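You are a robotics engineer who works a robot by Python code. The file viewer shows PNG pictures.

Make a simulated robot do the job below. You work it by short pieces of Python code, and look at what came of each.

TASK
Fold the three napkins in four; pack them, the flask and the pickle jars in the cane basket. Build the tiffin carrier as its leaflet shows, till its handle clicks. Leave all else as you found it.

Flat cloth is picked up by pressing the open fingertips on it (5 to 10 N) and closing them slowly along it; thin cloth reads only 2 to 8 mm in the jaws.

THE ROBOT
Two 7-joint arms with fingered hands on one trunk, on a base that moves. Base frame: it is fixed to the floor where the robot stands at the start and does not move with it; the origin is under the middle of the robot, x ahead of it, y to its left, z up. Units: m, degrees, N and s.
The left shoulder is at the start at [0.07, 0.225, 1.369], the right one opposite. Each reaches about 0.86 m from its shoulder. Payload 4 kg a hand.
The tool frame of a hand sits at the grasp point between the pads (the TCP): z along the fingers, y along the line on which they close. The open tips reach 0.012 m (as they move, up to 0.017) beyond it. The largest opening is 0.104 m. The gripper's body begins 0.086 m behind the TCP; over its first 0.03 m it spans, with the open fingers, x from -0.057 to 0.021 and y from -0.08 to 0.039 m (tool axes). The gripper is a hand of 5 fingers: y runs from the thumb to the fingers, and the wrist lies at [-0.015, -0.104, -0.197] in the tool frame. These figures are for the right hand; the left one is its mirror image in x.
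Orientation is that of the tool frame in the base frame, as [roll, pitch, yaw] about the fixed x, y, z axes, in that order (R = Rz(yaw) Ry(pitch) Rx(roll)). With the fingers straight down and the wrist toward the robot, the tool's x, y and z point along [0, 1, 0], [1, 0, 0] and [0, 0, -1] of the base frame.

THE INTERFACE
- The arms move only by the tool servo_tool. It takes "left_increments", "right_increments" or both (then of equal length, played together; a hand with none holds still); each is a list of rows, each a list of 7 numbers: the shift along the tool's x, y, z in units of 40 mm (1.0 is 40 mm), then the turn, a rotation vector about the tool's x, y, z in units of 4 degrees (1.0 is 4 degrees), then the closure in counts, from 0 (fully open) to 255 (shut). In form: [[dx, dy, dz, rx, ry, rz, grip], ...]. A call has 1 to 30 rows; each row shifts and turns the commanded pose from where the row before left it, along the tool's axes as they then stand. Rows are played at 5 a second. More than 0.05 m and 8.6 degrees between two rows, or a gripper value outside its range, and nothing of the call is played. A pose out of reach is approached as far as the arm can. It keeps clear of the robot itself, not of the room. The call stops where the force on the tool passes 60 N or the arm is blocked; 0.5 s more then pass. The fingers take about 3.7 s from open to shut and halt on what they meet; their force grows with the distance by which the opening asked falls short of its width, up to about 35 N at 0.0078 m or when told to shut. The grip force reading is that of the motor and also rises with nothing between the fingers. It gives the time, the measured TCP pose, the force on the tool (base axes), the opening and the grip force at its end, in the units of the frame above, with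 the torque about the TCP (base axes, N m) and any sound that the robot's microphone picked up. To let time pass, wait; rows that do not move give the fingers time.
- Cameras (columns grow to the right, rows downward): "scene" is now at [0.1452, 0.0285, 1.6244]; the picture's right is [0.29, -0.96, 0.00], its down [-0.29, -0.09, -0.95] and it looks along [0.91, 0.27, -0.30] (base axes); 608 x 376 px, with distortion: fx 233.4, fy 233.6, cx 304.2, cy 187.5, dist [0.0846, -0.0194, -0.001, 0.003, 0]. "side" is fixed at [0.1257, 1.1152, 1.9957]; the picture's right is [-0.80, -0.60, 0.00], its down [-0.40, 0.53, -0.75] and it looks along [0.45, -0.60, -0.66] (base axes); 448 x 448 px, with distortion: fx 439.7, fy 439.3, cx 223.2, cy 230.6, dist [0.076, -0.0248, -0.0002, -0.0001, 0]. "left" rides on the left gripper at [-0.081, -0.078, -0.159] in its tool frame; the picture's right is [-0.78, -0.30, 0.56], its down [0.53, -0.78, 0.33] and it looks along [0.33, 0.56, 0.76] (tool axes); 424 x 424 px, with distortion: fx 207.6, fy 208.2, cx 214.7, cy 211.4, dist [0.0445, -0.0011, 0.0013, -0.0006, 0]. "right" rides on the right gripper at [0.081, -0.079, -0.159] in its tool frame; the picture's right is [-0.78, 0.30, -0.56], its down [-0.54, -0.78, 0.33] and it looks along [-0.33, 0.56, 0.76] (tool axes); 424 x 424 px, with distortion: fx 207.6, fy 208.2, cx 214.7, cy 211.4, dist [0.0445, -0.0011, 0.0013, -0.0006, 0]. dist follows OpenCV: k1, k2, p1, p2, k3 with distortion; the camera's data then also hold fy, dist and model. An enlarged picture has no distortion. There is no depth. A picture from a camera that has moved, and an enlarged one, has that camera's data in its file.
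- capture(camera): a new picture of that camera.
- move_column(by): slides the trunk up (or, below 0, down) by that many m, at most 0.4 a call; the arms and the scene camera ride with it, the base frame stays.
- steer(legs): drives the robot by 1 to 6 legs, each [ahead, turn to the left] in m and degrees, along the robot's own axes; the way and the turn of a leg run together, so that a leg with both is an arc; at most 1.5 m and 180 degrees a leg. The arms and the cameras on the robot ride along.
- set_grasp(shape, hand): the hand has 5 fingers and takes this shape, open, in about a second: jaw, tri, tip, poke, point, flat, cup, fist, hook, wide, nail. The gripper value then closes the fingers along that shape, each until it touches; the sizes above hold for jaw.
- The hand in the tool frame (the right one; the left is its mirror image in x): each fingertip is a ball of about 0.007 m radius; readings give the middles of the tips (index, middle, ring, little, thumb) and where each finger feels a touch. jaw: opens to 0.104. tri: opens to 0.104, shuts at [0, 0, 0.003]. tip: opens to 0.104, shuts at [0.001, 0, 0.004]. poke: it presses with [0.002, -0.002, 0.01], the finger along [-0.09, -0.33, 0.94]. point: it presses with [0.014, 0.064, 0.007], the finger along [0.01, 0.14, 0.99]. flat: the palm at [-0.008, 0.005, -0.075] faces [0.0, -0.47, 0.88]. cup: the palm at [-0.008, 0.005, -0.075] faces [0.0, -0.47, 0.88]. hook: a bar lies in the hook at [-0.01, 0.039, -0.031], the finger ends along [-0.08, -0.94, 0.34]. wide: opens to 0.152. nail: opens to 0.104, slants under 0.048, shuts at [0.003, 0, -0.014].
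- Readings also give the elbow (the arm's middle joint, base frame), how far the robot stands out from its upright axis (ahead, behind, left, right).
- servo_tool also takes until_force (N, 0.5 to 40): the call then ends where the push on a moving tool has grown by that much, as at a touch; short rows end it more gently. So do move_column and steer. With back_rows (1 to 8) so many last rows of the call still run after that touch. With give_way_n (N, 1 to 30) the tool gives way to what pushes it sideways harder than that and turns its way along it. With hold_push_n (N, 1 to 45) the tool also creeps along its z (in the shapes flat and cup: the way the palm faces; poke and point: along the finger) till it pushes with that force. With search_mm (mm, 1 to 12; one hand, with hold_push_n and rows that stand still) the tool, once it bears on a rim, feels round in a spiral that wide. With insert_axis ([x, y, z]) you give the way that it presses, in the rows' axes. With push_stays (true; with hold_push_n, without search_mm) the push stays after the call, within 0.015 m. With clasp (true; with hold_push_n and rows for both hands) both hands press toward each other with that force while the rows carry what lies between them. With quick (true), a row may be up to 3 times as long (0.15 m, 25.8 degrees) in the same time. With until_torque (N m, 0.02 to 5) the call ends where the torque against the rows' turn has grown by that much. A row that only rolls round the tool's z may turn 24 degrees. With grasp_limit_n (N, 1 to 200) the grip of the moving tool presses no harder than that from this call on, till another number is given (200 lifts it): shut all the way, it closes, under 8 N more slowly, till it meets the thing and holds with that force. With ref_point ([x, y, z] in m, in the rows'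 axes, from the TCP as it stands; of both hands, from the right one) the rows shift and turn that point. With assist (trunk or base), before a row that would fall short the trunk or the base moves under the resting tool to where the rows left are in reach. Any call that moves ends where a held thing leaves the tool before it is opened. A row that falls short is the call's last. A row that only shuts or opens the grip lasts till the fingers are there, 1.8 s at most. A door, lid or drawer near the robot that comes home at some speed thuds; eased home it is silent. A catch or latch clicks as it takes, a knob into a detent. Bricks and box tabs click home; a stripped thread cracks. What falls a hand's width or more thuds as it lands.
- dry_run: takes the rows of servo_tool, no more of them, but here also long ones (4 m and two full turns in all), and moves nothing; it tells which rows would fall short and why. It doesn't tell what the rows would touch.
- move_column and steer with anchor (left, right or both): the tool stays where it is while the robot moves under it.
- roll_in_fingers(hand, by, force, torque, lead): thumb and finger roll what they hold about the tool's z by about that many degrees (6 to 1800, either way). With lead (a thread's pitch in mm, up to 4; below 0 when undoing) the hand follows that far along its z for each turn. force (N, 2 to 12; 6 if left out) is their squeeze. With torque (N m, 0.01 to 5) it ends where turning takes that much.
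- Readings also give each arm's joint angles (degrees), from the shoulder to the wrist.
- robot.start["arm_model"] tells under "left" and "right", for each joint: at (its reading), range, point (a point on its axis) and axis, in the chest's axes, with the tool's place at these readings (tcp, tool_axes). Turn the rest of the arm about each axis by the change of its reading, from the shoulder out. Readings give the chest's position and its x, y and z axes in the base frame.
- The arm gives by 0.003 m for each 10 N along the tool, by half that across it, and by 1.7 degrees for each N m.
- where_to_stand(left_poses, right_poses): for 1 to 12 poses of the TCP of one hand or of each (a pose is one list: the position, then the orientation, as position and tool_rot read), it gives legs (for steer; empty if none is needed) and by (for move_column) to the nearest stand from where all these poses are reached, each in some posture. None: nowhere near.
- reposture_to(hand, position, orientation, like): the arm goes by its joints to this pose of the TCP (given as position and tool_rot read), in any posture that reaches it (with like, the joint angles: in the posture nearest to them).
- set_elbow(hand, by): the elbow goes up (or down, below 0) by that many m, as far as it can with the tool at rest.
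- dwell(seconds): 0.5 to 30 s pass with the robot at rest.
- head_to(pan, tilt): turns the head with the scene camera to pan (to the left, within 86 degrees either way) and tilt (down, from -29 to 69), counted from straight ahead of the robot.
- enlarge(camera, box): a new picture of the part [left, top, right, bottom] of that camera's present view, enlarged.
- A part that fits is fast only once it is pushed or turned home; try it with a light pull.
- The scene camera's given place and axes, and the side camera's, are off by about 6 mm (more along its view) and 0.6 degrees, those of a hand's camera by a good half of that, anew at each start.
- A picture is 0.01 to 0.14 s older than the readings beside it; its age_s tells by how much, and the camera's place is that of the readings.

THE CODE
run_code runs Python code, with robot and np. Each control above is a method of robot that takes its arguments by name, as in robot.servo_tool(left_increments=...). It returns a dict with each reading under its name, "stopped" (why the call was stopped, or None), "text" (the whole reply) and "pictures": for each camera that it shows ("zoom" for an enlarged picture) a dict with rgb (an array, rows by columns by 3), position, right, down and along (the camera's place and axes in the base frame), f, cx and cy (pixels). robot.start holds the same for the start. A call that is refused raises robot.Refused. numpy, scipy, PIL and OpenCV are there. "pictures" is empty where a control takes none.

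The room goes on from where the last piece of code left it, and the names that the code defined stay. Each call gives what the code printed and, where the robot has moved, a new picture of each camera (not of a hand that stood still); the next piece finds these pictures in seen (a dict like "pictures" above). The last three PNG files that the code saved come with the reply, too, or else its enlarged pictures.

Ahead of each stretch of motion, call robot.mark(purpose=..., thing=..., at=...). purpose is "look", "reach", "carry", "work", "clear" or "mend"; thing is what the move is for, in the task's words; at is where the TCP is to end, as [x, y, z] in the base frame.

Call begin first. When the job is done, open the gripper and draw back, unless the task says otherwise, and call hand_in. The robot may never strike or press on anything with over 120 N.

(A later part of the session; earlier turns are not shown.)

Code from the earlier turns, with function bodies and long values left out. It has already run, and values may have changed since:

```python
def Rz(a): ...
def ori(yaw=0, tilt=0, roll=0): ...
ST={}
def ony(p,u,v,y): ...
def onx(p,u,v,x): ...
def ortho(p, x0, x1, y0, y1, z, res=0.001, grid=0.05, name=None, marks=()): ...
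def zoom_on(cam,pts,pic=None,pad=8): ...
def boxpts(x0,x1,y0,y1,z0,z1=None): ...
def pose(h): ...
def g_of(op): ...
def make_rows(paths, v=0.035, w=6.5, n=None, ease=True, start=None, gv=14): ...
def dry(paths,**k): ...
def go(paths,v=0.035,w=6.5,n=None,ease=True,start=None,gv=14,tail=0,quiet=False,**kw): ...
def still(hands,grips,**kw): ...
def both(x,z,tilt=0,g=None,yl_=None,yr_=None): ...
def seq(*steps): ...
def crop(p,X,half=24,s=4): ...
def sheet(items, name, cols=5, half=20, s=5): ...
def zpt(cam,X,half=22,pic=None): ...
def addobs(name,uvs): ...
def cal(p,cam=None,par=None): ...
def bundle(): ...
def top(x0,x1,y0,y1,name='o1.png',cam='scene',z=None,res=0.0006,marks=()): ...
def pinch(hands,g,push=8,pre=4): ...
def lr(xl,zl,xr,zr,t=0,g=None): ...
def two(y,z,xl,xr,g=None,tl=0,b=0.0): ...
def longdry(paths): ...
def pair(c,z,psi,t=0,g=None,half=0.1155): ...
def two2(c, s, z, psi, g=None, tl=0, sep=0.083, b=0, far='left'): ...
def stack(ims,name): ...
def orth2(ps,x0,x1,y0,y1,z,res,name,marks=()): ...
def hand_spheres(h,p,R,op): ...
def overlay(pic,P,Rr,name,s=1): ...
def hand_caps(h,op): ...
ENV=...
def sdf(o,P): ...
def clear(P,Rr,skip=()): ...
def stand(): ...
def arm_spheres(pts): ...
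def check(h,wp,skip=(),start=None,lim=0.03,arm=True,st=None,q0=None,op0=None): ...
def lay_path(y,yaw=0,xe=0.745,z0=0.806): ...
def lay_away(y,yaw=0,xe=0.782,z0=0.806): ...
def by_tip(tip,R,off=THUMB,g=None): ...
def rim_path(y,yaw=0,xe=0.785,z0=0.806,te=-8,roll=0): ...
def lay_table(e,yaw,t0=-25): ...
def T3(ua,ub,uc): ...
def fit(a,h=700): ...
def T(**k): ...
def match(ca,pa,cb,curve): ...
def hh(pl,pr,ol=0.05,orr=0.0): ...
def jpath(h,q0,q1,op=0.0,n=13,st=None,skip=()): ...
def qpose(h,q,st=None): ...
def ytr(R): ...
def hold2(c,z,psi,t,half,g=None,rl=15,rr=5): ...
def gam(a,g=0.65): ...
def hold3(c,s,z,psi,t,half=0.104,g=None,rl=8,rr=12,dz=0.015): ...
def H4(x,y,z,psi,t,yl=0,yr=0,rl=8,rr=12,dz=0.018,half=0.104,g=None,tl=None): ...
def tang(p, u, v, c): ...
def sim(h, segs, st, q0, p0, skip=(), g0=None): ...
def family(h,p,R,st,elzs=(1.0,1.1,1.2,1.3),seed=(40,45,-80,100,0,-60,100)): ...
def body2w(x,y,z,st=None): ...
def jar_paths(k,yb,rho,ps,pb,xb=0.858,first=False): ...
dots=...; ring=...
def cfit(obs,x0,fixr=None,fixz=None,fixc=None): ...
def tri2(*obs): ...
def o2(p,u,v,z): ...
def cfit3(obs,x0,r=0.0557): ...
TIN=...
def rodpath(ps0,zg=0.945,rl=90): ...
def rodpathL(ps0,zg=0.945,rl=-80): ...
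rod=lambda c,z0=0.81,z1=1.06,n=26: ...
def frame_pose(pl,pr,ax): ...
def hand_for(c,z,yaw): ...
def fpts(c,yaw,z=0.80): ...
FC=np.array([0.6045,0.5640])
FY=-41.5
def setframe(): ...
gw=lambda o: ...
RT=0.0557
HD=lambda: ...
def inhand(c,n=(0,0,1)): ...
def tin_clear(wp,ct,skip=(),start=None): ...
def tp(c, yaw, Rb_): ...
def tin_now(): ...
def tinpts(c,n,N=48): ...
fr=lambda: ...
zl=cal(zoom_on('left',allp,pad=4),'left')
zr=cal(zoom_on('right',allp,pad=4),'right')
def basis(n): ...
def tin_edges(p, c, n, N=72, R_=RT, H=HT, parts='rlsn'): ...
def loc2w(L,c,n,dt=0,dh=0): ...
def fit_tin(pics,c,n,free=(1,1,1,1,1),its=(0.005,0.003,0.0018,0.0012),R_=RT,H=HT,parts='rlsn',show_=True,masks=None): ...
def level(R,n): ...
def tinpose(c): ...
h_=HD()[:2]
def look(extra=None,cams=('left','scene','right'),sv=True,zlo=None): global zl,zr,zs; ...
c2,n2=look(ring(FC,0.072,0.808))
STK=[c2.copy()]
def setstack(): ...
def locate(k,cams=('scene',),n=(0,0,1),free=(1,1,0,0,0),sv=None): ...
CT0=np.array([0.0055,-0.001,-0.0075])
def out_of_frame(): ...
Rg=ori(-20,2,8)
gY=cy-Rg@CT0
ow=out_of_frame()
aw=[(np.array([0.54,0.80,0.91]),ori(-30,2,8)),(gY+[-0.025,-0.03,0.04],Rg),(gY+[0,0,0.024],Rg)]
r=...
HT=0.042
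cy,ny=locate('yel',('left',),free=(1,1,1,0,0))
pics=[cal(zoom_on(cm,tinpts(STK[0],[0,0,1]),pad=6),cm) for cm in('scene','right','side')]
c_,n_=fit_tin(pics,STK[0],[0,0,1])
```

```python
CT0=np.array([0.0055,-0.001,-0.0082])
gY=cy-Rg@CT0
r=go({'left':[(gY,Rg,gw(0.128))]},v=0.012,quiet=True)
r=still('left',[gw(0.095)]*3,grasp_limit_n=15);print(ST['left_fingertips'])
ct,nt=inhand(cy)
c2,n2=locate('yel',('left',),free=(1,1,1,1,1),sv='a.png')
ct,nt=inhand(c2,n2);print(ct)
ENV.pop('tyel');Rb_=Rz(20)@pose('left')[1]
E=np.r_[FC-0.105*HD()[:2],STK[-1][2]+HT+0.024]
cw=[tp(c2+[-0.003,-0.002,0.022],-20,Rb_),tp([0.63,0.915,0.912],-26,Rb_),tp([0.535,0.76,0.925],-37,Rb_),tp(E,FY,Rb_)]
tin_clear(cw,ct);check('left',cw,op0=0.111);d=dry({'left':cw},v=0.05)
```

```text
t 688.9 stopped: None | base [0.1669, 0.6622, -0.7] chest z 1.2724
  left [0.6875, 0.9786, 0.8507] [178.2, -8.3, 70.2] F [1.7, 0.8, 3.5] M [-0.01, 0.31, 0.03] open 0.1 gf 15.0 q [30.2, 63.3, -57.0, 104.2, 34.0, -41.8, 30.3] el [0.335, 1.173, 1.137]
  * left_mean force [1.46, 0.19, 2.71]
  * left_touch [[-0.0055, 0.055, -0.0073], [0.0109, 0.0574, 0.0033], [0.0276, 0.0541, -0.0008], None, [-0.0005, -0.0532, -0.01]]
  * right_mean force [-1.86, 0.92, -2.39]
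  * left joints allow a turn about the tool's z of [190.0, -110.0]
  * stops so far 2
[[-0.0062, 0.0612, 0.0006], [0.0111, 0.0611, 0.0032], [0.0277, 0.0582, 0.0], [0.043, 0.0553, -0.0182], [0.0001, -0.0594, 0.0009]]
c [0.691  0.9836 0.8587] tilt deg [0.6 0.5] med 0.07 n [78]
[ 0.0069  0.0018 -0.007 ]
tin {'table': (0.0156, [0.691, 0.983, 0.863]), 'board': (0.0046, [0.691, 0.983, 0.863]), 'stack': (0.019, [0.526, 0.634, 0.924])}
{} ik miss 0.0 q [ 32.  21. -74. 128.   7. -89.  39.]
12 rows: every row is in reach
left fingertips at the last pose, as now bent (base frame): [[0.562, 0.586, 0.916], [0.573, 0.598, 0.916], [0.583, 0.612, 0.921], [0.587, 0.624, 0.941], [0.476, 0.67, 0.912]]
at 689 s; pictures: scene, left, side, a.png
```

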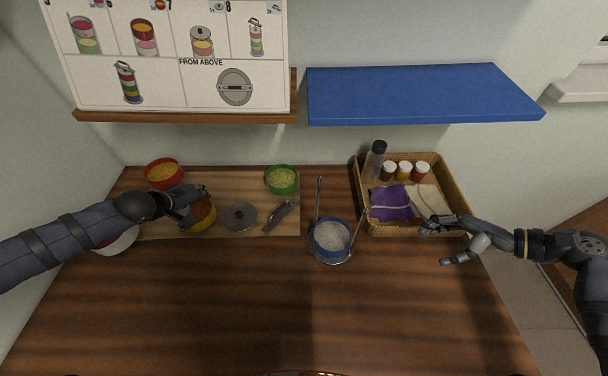

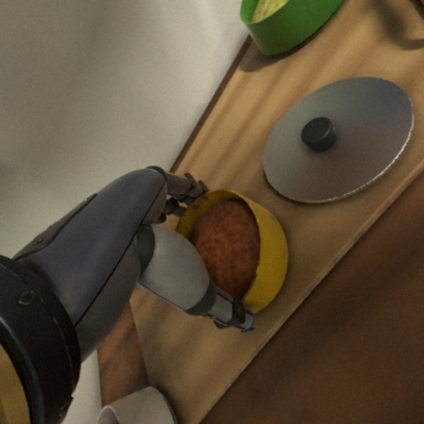

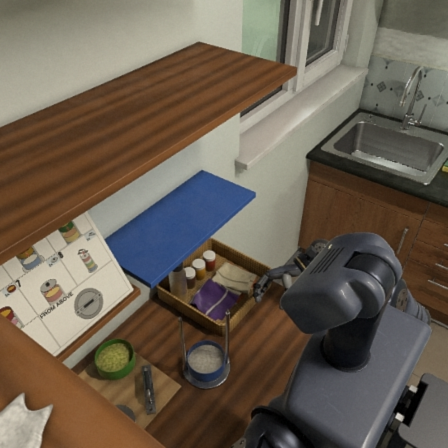

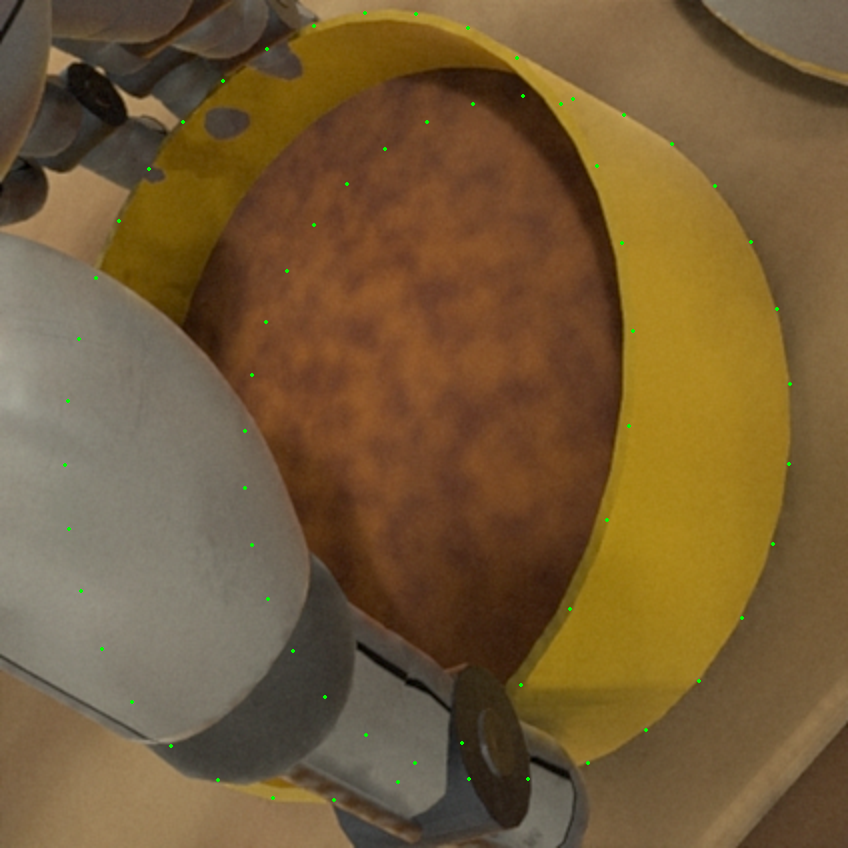

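```python
robot.mark(purpose='carry',thing='yellow tin onto the blue tin',at=tp(np.r_[FC,STK[-1][2]+HT],FY,Rb_)[0].tolist())
r=go({'left':cw[:1]},v=0.009,quiet=True);print(ST['left_touch'],ST['left_finger_force'])
if not r['stopped'] and ST['left_finger_force']>10 and ST['left_touch'][4] is not None:
    r=go({'left':cw[1:]},v=0.025,w=4)
    c2,n2=look(tinpts(STK[-1],[0,0,1]))
    for p in(zl,zr): fit_tin([p],STK[-1],[0,0,1],free=(1,1,1,0,0))
```

```text
[[-0.0058, 0.0541, -0.0052], [0.0099, 0.0559, 0.0029], [0.027, 0.0526, -0.0015], None, [-0.0005, -0.053, -0.0093]] 14.5
t 694.4 stopped: None | base [0.1668, 0.6622, -0.7] chest z 1.2719
  left [0.521, 0.6291, 0.9151] [178.2, -8.2, 48.8] F [1.6, 0.5, -3.1] M [0.01, 0.38, -0.25] open 0.1 gf 14.8 q [31.4, 21.1, -73.4, 128.2, 6.8, -88.6, 38.5] el [0.41, 0.985, 1.006]
  * left_touch [[-0.006, 0.0539, -0.0066], [0.0111, 0.055, 0.0034], [0.0273, 0.0534, 0.0002], None, [0.0003, -0.054, -0.01]]
  * left joints allow a turn about the tool's z of [240.0, -60.0]
  * stops so far 2
model [0.526  0.6325 0.9231] [0.8 0.4]
c [0.5247 0.6331 0.9231] tilt deg [ 0.3 -0.2] med 0.09 n [79]
c [0.5242 0.6309 0.9244] tilt deg [0.2 0.2] med 0.13 n [86]
c [0.5247 0.6332 0.9231] tilt deg [ 0.3 -0.2] med 0.21 n [80, 87, 47]
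c [0.6038 0.5638 0.8586] tilt deg [0. 0.] med 0.19 n [62]
c [0.6041 0.5621 0.8588] tilt deg [0. 0.] med 0.24 n [102]
at 694 s; pictures: scene, left, side, a.png, b.png, c.png
```

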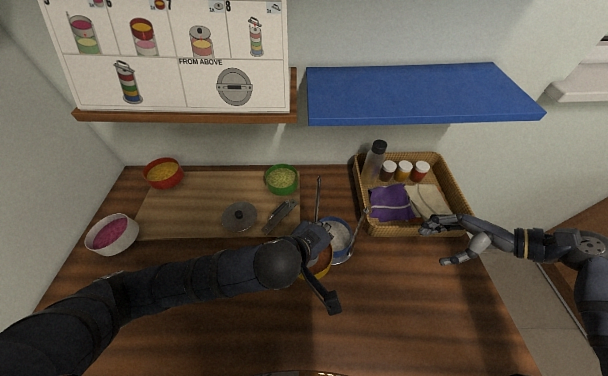

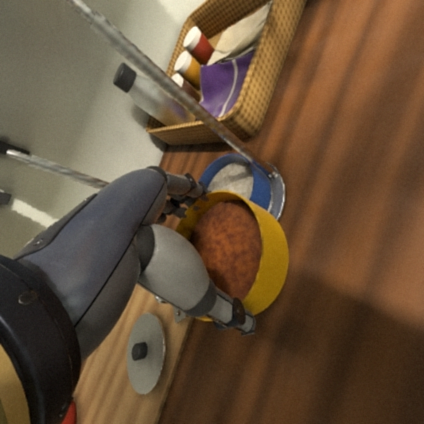

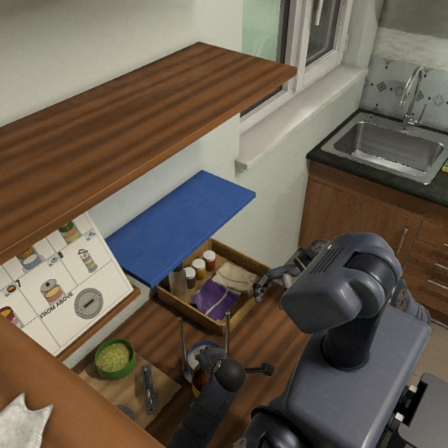

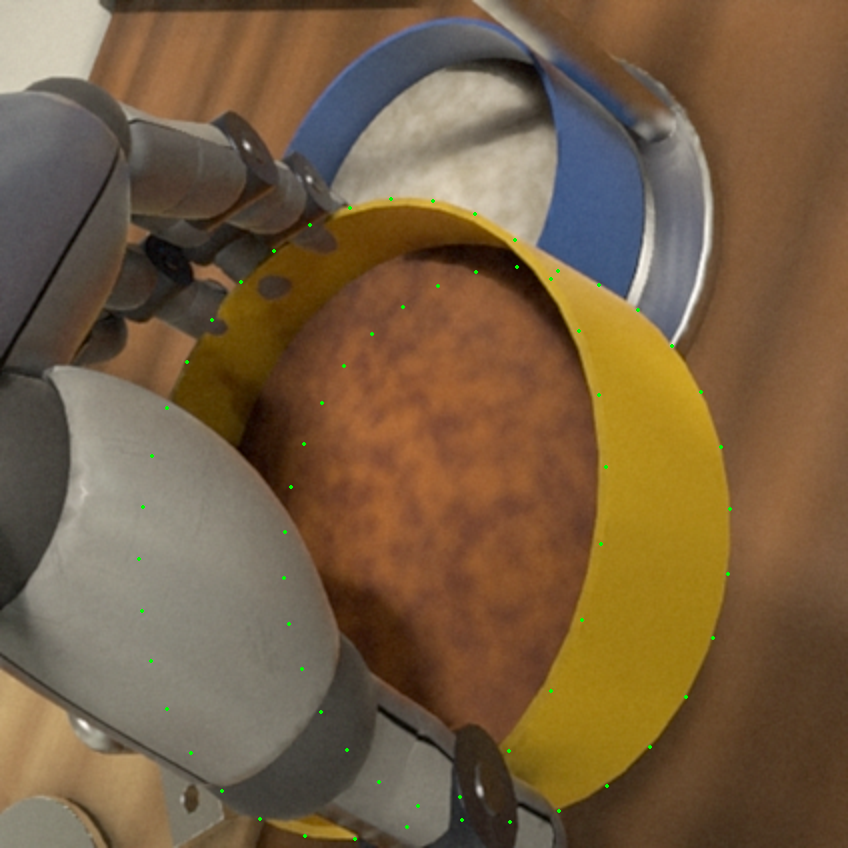

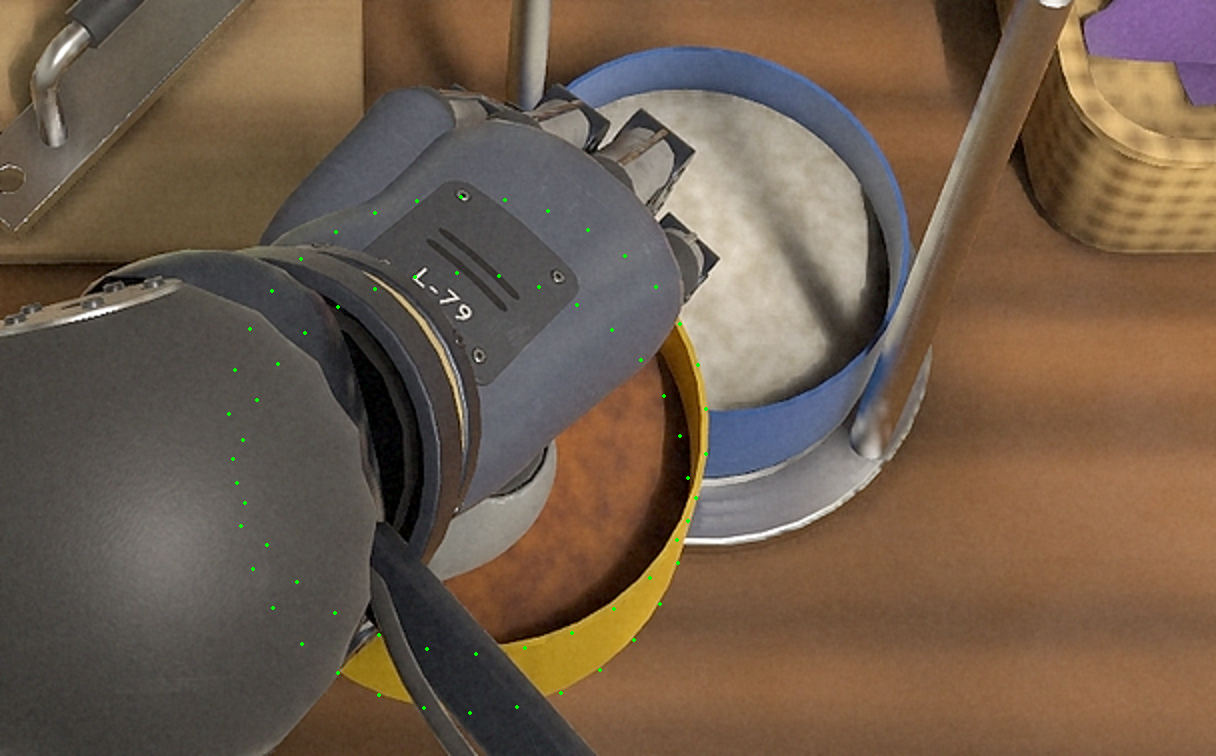

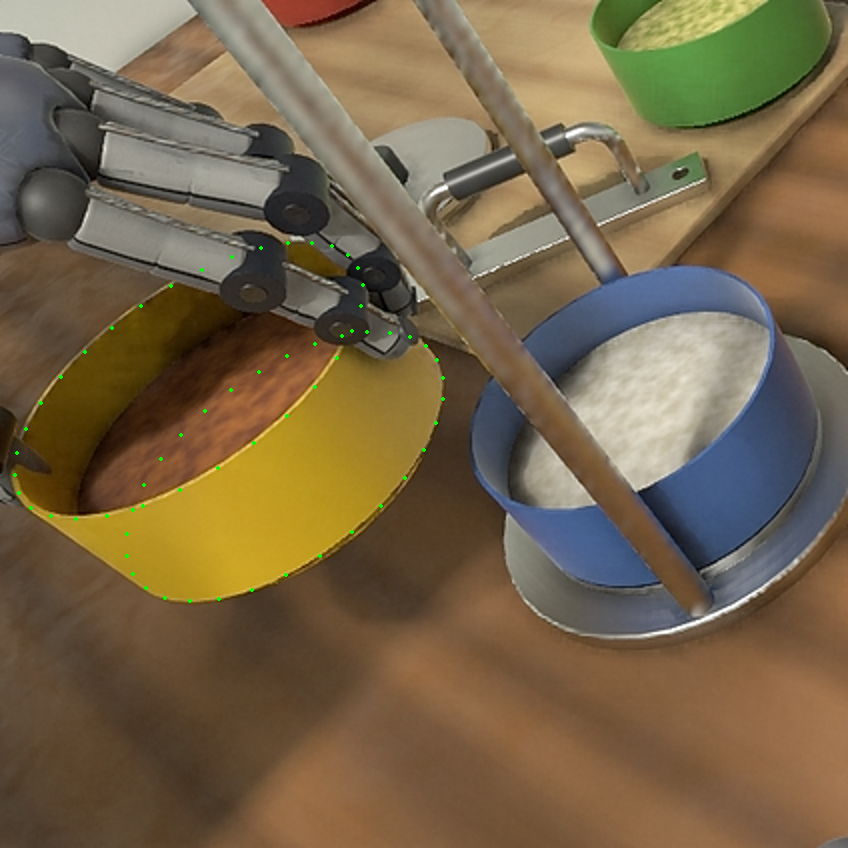

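```python
ct,nt=inhand(c2,n2);RH=pose('left')[1]
STK[0]=np.array([0.6046,0.5636,0.858])
def slide_in():
    s=STK[-1];zs_=s[2]+HT
    iw=[tinpose(np.r_[FC-0.075*h_,zs_+0.021]),tinpose(np.r_[FC-0.03*h_,zs_+0.015]),tinpose(np.r_[s[:2],zs_+0.0105])]
    tin_clear(iw,ct);check('left',iw,op0=0.111,skip=('stack',))
    if 'every row' in dry({'left':iw},v=0.03)['text']: return go({'left':iw},v=0.012)
def compare():
    c2,n2=look(tinpts(STK[-1],[0,0,1]))
    for p in(zl,zr):
        a,na=fit_tin([p],c2,n2,show_=False);b_,_=fit_tin([p],STK[-1],[0,0,1],free=(1,1,1,0,0),show_=False,parts='lsn')
        print('held bottom - lower rim (mm)',(1000*(a-HT*na-b_)).round(1),'lower',b_.round(4))
    return c2,n2
r=slide_in();c2,n2=compare()
```

```text
tin {'rodL': (0.0034, [0.602, 0.566, 0.911]), 'rodR': (0.0031, [0.602, 0.566, 0.911]), 'stack': (0.0058, [0.605, 0.564, 0.91])}
{'rodL': (0.017, [0.562, 0.595, 0.91]), 'rodR': (0.018, [0.594, 0.565, 0.904])} ik miss 0.0 q [ 38.   9. -71. 106.  11. -81.  35.]
6 rows: every row is in reach
left fingertips at the last pose, as now bent (base frame): [[0.642, 0.516, 0.902], [0.654, 0.53, 0.904], [0.662, 0.542, 0.909], [0.668, 0.554, 0.929], [0.555, 0.601, 0.9]]
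t 697.0 stopped: None | base [0.1668, 0.6622, -0.7] chest z 1.272
  left [0.6008, 0.56, 0.903] [178.1, -8.1, 48.8] F [0.5, 0.1, -2.2] M [-0.14, 0.28, -0.09] open 0.0995 gf 15.4 q [38.2, 9.2, -70.9, 106.6, 11.5, -80.8, 34.6] el [0.449, 0.918, 1.018]
  * left_touch [[-0.0051, 0.0532, -0.0047], [0.0103, 0.0559, 0.0032], [0.0271, 0.0527, 0.0019], None, [-0.0001, -0.0545, -0.0035]]
  * left joints allow a turn about the tool's z of [160.0, -50.0]
  * stops so far 2
model [0.6045 0.5641 0.911 ] [ 0.2 -0. ]
c [0.6056 0.5653 0.9068] tilt deg [-0.5  1.8] med 0.17 n [68]
c [0.6043 0.5639 0.9081] tilt deg [-0.8  2.2] med 0.18 n [91]
c [0.6055 0.5656 0.9068] tilt deg [-0.8  1.9] med 0.27 n [73, 88, 50]
held bottom - lower rim (mm) [-1.3 -1.4  7.1] lower [0.6073 0.5652 0.8577]
held bottom - lower rim (mm) [ 0.7 -0.3  7.7] lower [0.6042 0.5626 0.8584]
at 697 s; pictures: scene, left, side, a.png, b.png, c.png
```

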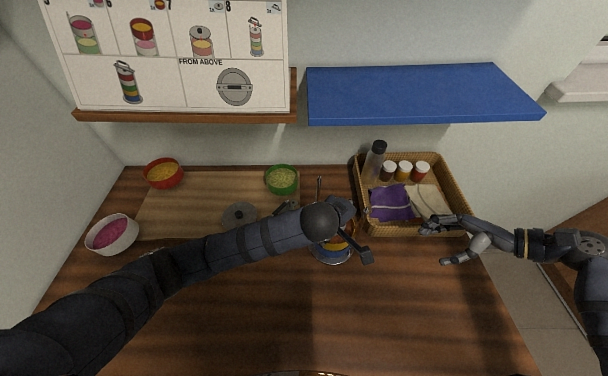

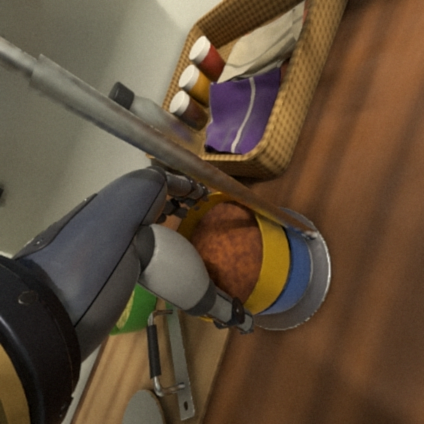

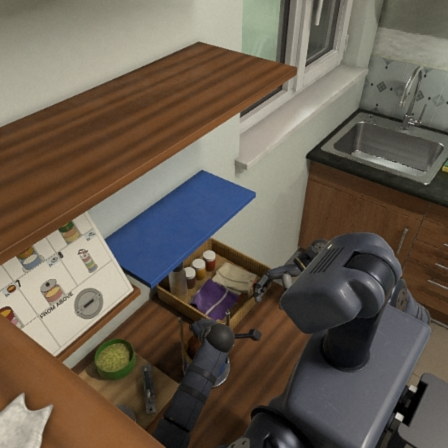

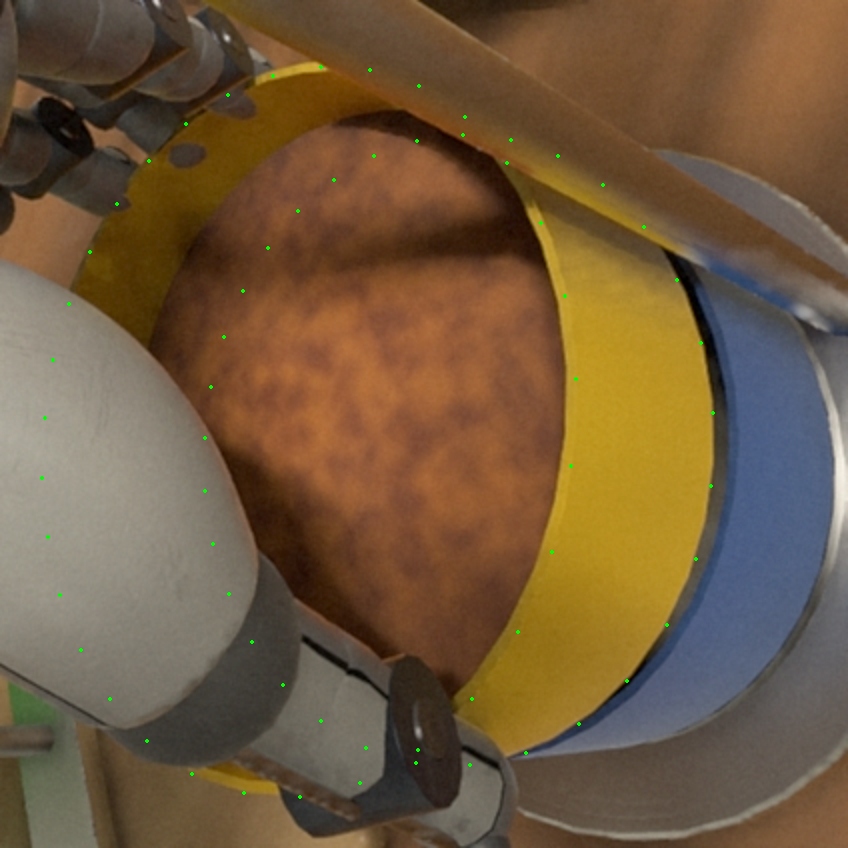

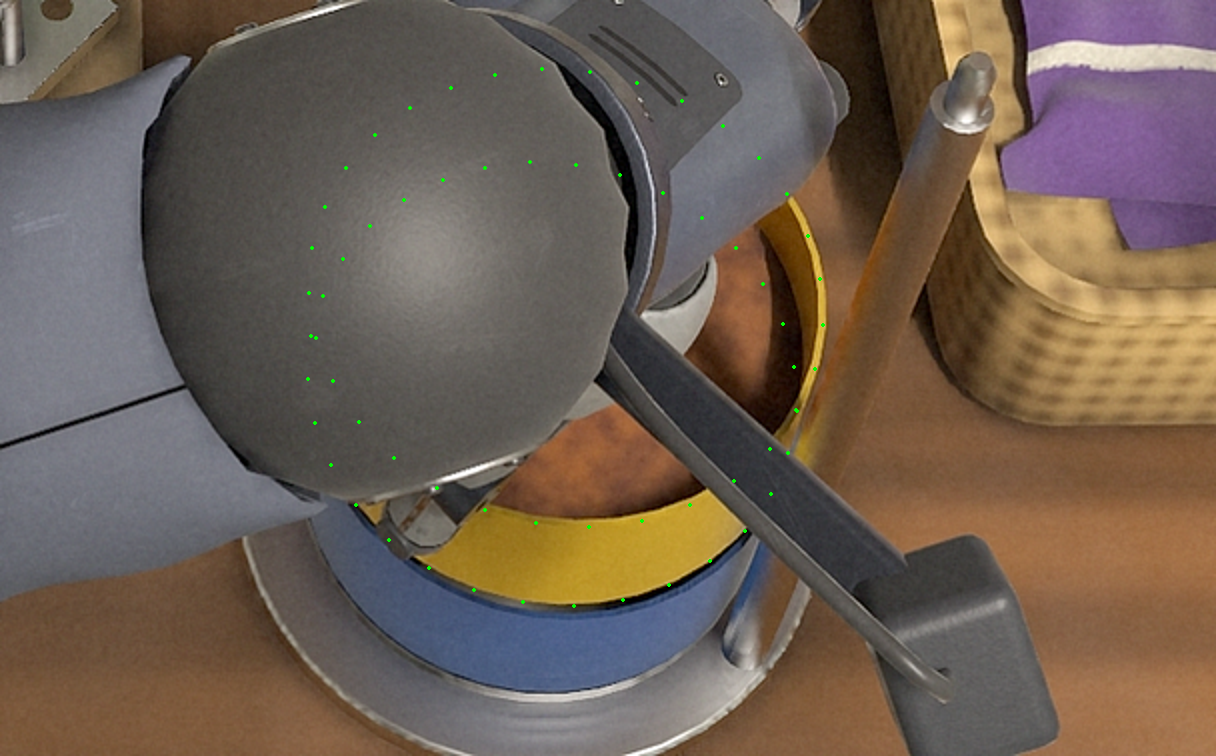

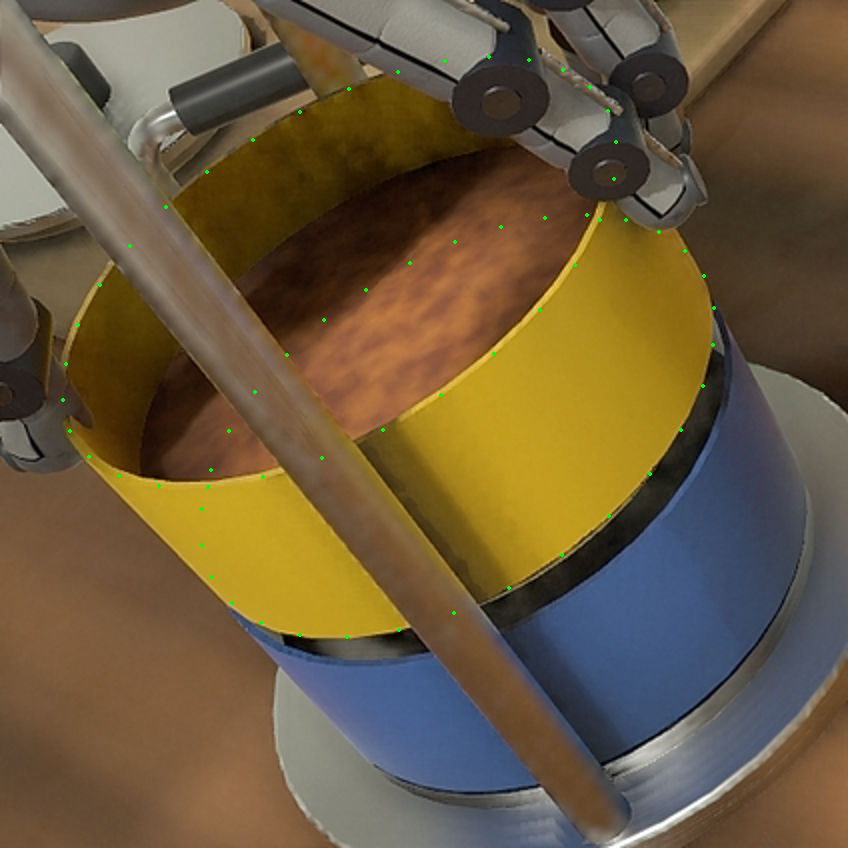

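```python
ct,nt=inhand(c2,n2);RH=level(pose('left')[1],(n2+np.array([0,0,1]))/np.linalg.norm(n2+np.array([0,0,1])))
tg=np.array([0.6052,0.5647])
r=go({'left':[tinpose(np.r_[tg,0.9035]),tinpose(np.r_[tg,0.8955])]},v=0.003,ease=False,until_force=6)
c2,n2=compare()
```

```text
t 698.5 stopped: stopped in row 4 (left hand): the force on the tool changed by as much as was asked; the commanded pose now lies on the row's line, as far along as the tool got | base [0.1669, 0.6622, -0.7] chest z 1.272
  left [0.6008, 0.5581, 0.8953] [179.0, -8.9, 48.7] F [-0.1, 0.0, 0.3] M [0.11, 0.27, -0.06] open 0.1 gf 15.7 q [38.1, 8.4, -71.5, 105.0, 11.0, -80.8, 34.4] el [0.448, 0.914, 1.017]
  * left_touch [[-0.0042, 0.0531, -0.0061], [0.0099, 0.0545, 0.0032], [0.0267, 0.0524, 0.0001], None, [0.001, -0.0547, -0.0039]]
  * left joints allow a turn about the tool's z of [150.0, -50.0]
  * stops so far 2
  * stopped in row 4 (left hand) the force on the tool changed by as much as was asked; the commanded pose now lies on the row's line, as far along as the tool got
model [0.6055 0.5636 0.8992] [-0.6  0.7]
c [0.6055 0.5632 0.8997] tilt deg [-0.3  0.9] med 0.08 n [59]
c [0.6045 0.562  0.9008] tilt deg [-0.2  1.2] med 0.18 n [90]
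c [0.6055 0.5635 0.8997] tilt deg [-0.3  0.9] med 0.21 n [60, 88, 44]
held bottom - lower rim (mm) [-7.2 -4.3 20. ] lower [0.6129 0.5669 0.8377]
held bottom - lower rim (mm) [-0.7 -0.9  1.6] lower [0.6055 0.5621 0.8572]
at 699 s; pictures: scene, left, side, a.png, b.png, c.png
```

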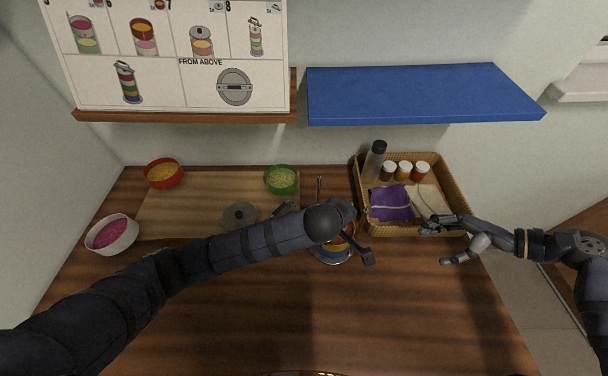

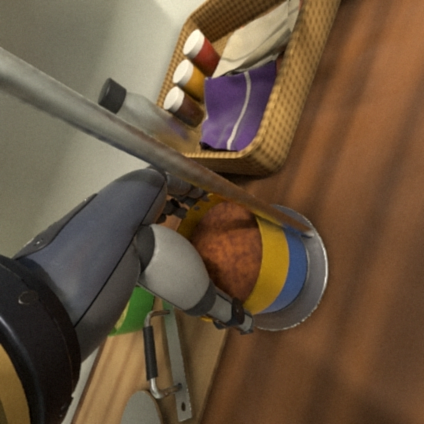

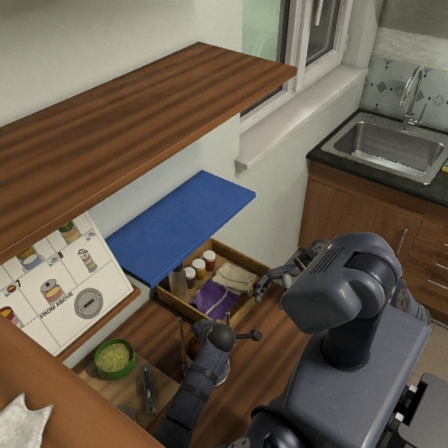

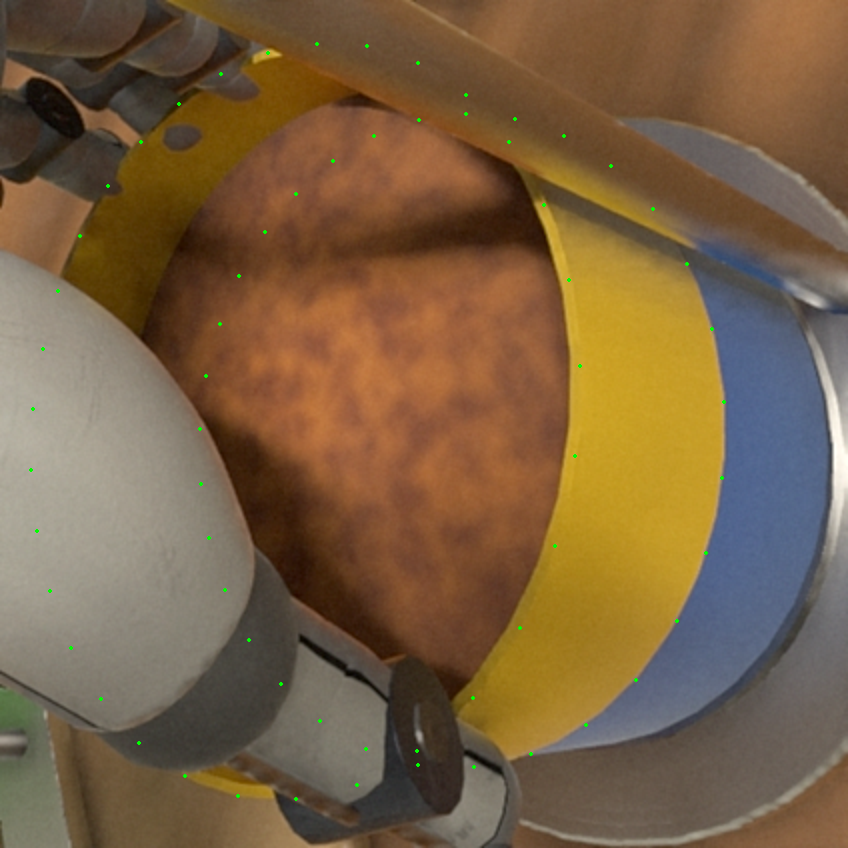

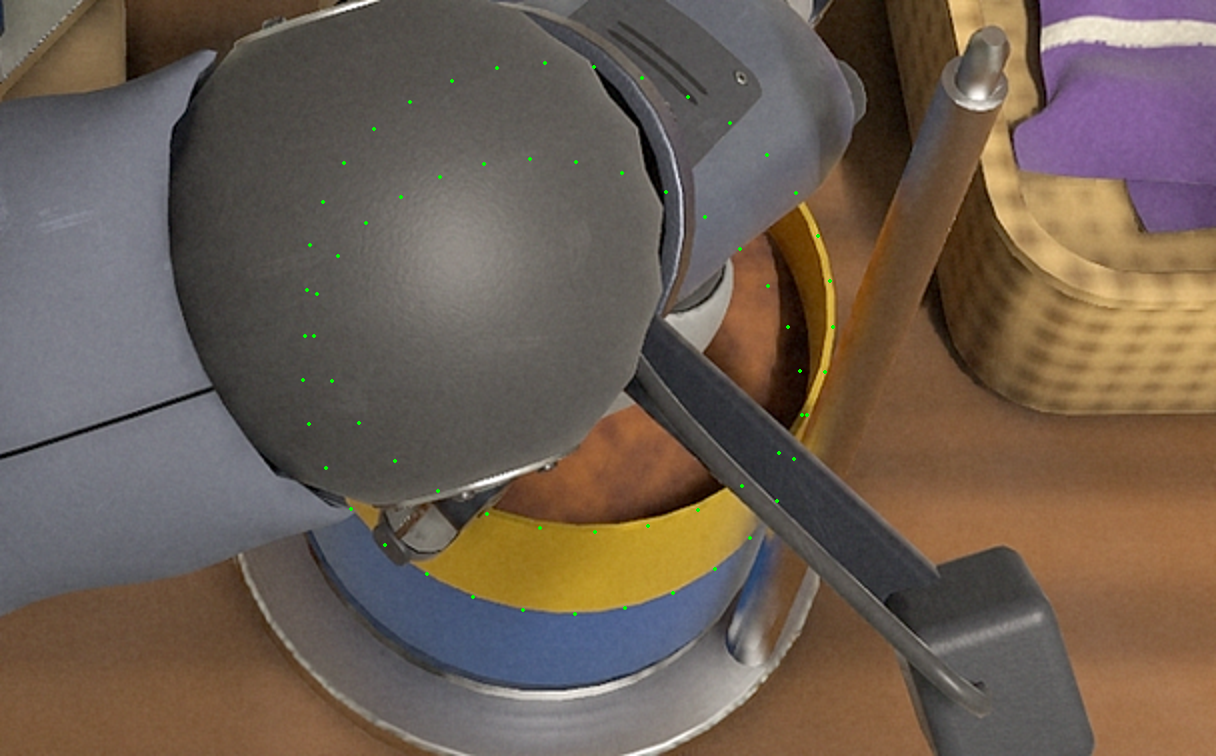

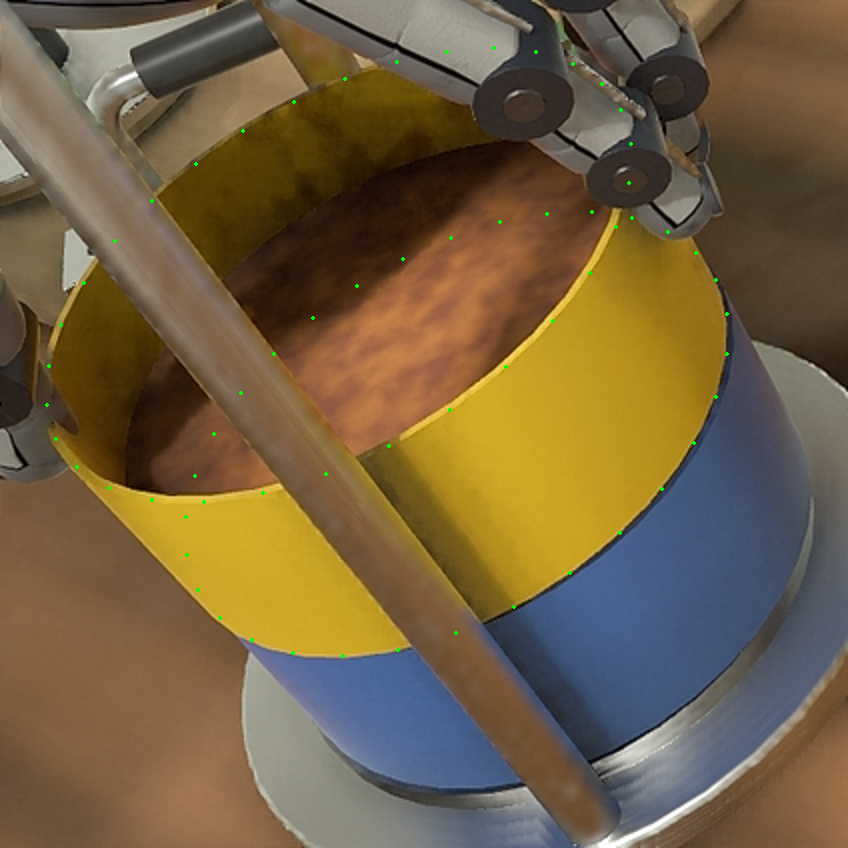

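```python
robot.mark(purpose='clear',thing='yellow tin',at=(pose('left')[0]+[0,0,0.03]).tolist())
r=still('left',[gw(0.118),gw(0.134)],grasp_limit_n=200)
c2,n2=look(tinpts(STK[-1],[0,0,1]));STK.append(c2.copy());setstack()
cg,_=locate('green',('scene','side'),free=(1,1,0,0,0))
```

```text
t 700.4 stopped: None | base [0.1668, 0.6622, -0.7] chest z 1.272
  left [0.6, 0.5588, 0.8948] [179.0, -8.9, 48.7] F [-0.3, -0.1, 0.6] M [0.06, 0.22, 0.03] open 0.1343 gf 0.1 q [38.0, 8.5, -71.5, 105.2, 10.9, -80.8, 34.4] el [0.448, 0.914, 1.017]
  * left_mean force [-0.08, -0.22, 0.72]
  * right_mean force [-2.37, 1.98, -1.96]
  * left joints allow a turn about the tool's z of [150.0, -50.0]
  * stops so far 2
model [0.6047 0.5643 0.8987] [-0.6  0.7]
c [0.6063 0.5639 0.8979] tilt deg [ 0.7 -0.1] med 0.11 n [66]
c [0.605  0.563  0.8995] tilt deg [0.5 0.5] med 0.11 n [98]
c [0.606  0.5643 0.8983] tilt deg [0.5 0.3] med 0.26 n [64, 100, 49]
c [0.8274 0.7202 0.8565] tilt deg [0. 0.] med 0.46 n [105, 100]
at 700 s; pictures: scene, left, side, a.png, b.png, c.png
```

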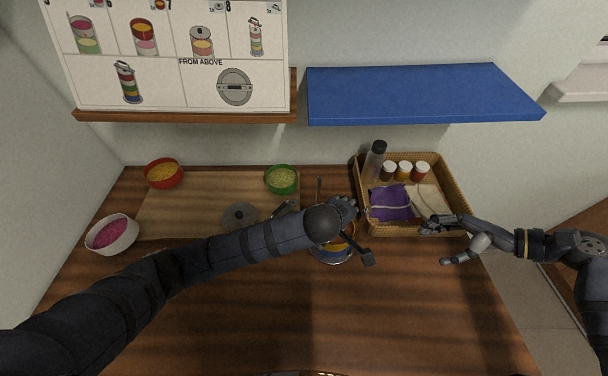

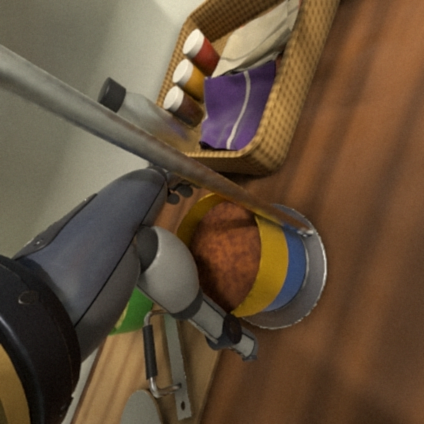

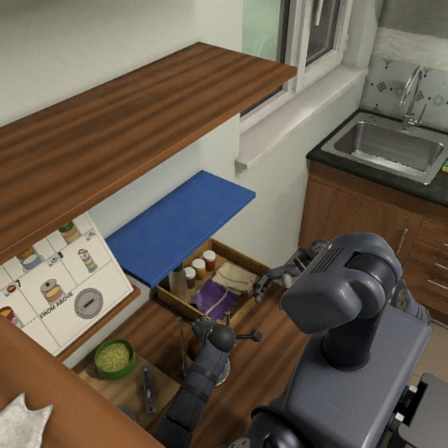

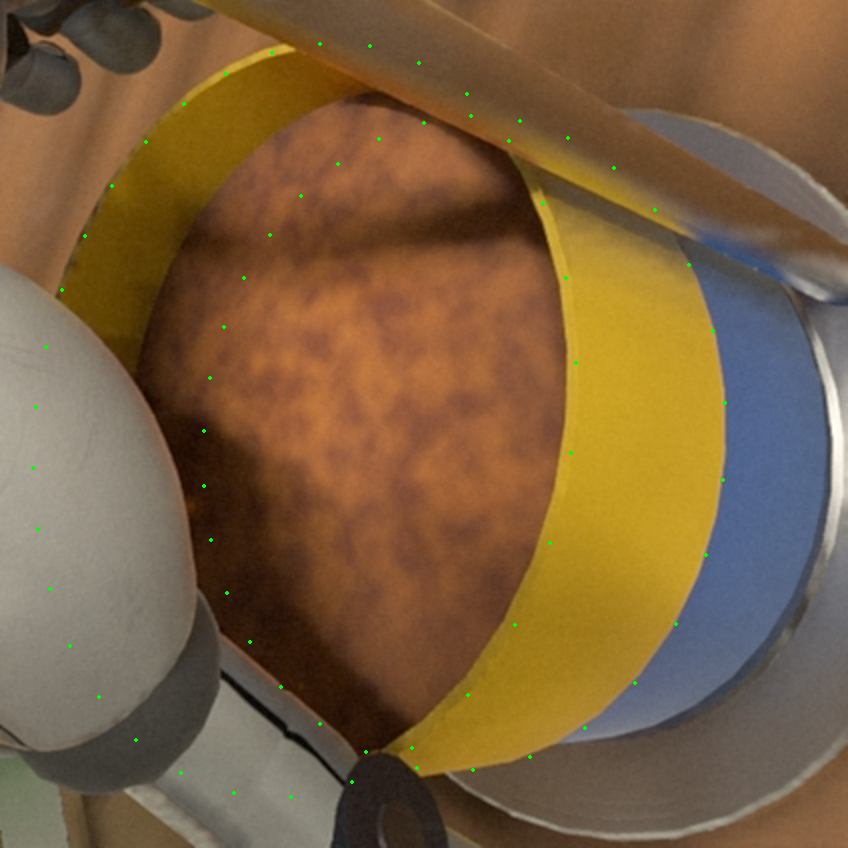

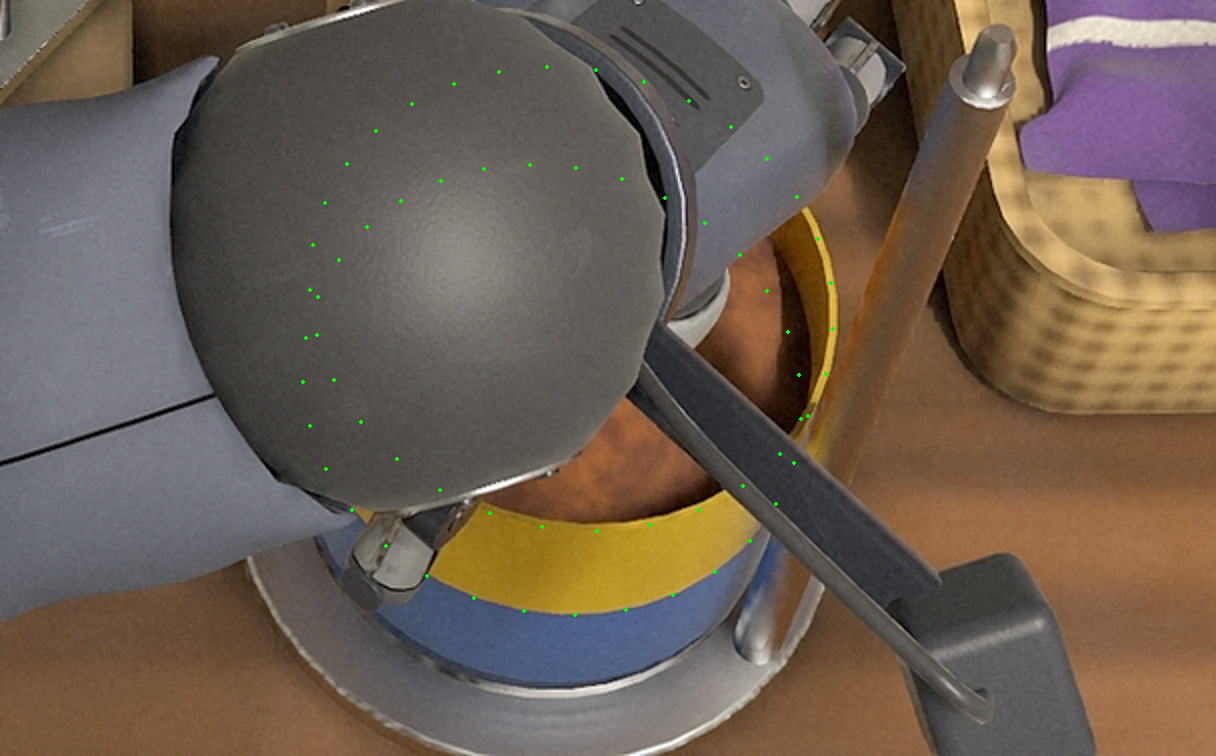

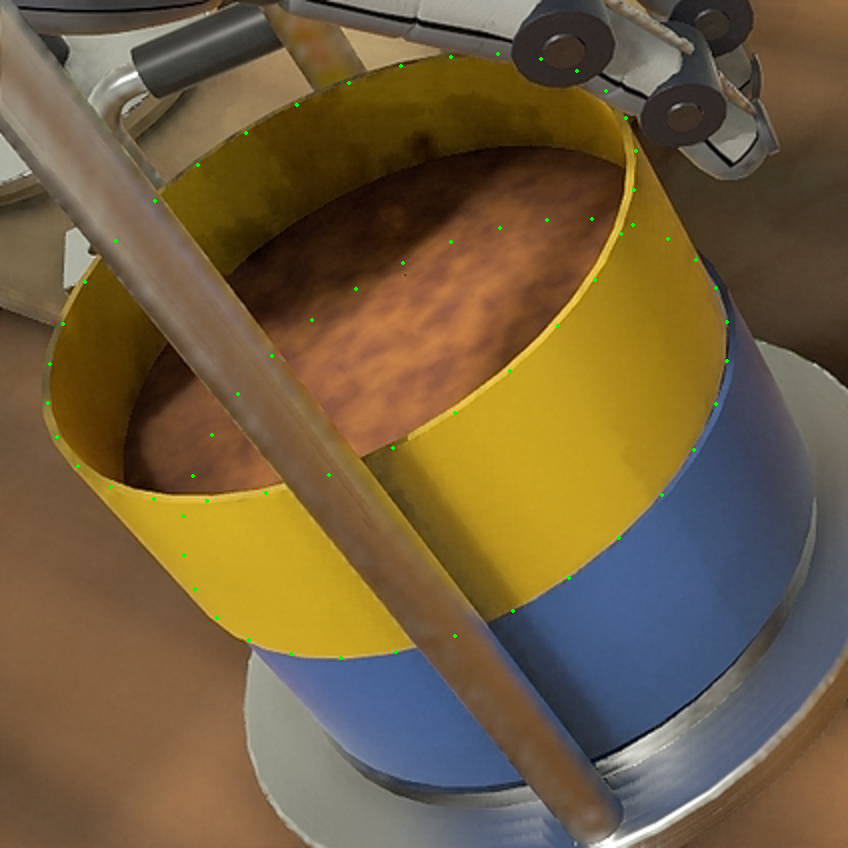

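```python
cg=np.array([0.8262,0.7203,0.8584]);TIN['green']=cg
CT0=np.array([0.006,0.0,-0.009])
for ps in(-25,-35):
    Rg=ori(ps,2,8);gG=cg-Rg@CT0
    ow=out_of_frame();ow[2]=(ow[2][0]-[0,0,0.02],ow[2][1])
    aw=[(np.array([0.575,0.74,0.912]),ori(-38,2,8)),(np.array([0.70,0.77,0.893]),ori(ps-3,2,8)),(gG+[-0.035,0.02,0.032],Rg),(gG+[0,0,0.022],Rg)]
    check('left',ow+aw+[(gG,Rg)],op0=0.134,skip=('stack',));d=dry({'left':ow+aw+[(gG,Rg)]},v=0.05)
    ct=CT0;Rb_=ori(0,2,8);E=np.r_[FC-0.105*h_,STK[-1][2]+HT+0.024]
    cw=[tp(cg+[-0.002,0.004,0.02],ps,Rb_),tp([0.785,0.79,0.897],ps,Rb_),tp([0.68,0.82,0.917],ps-3,Rb_),tp([0.555,0.76,0.95],-38,Rb_),tp(E,FY,Rb_)]
    tin_clear(cw,ct,start=(gG,Rg),skip=('tgreen',));check('left',cw,op0=0.111,start=(gG,Rg),skip=('tgreen',),q0=[45,20,-57,75,28,-52,27])
```

```text
{'rodL': (0.021, [0.573, 0.582, 0.929]), 'rodR': (0.016, [0.597, 0.561, 0.921]), 'tgreen': (0.009, [0.825, 0.716, 0.849])} ik miss 0.0 q [ 48.  16. -61.  70.  26. -54.  24.]
15 rows: every row is in reach
left fingertips at the last pose, as now bent (base frame): [[0.888, 0.678, 0.857], [0.897, 0.693, 0.858], [0.902, 0.709, 0.864], [0.904, 0.722, 0.887], [0.756, 0.747, 0.854]]
tin {'table': (0.0154, [0.826, 0.721, 0.862]), 'board': (0.0044, [0.826, 0.721, 0.862]), 'hd0': (0.0136, [0.664, 0.819, 0.921]), 'hd1': (0.0198, [0.683, 0.82, 0.916]), 'stack': (0.0189, [0.526, 0.638, 0.964])}
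{} ik miss 0.0 q [ 35.  19. -71. 132.  12. -95.  38.]
{'rodL': (0.021, [0.574, 0.582, 0.929]), 'rodR': (0.016, [0.597, 0.561, 0.921]), 'tgreen': (0.009, [0.824, 0.716, 0.849])} ik miss 0.0 q [ 50.  18. -63.  69.  36. -49.  12.]
15 rows: every row is in reach
left fingertips at the last pose, as now bent (base frame): [[0.88, 0.668, 0.857], [0.891, 0.682, 0.857], [0.899, 0.696, 0.864], [0.903, 0.709, 0.886], [0.762, 0.759, 0.854]]
tin {'table': (0.0154, [0.826, 0.721, 0.862]), 'board': (0.0044, [0.826, 0.721, 0.862]), 'hd0': (0.0136, [0.664, 0.819, 0.921]), 'hd1': (0.0198, [0.683, 0.82, 0.916]), 'stack': (0.0189, [0.526, 0.638, 0.964])}
{} ik miss 0.0 q [ 35.  19. -70. 132.  12. -95.  38.]
at 700 s; pictures: scene, side
```

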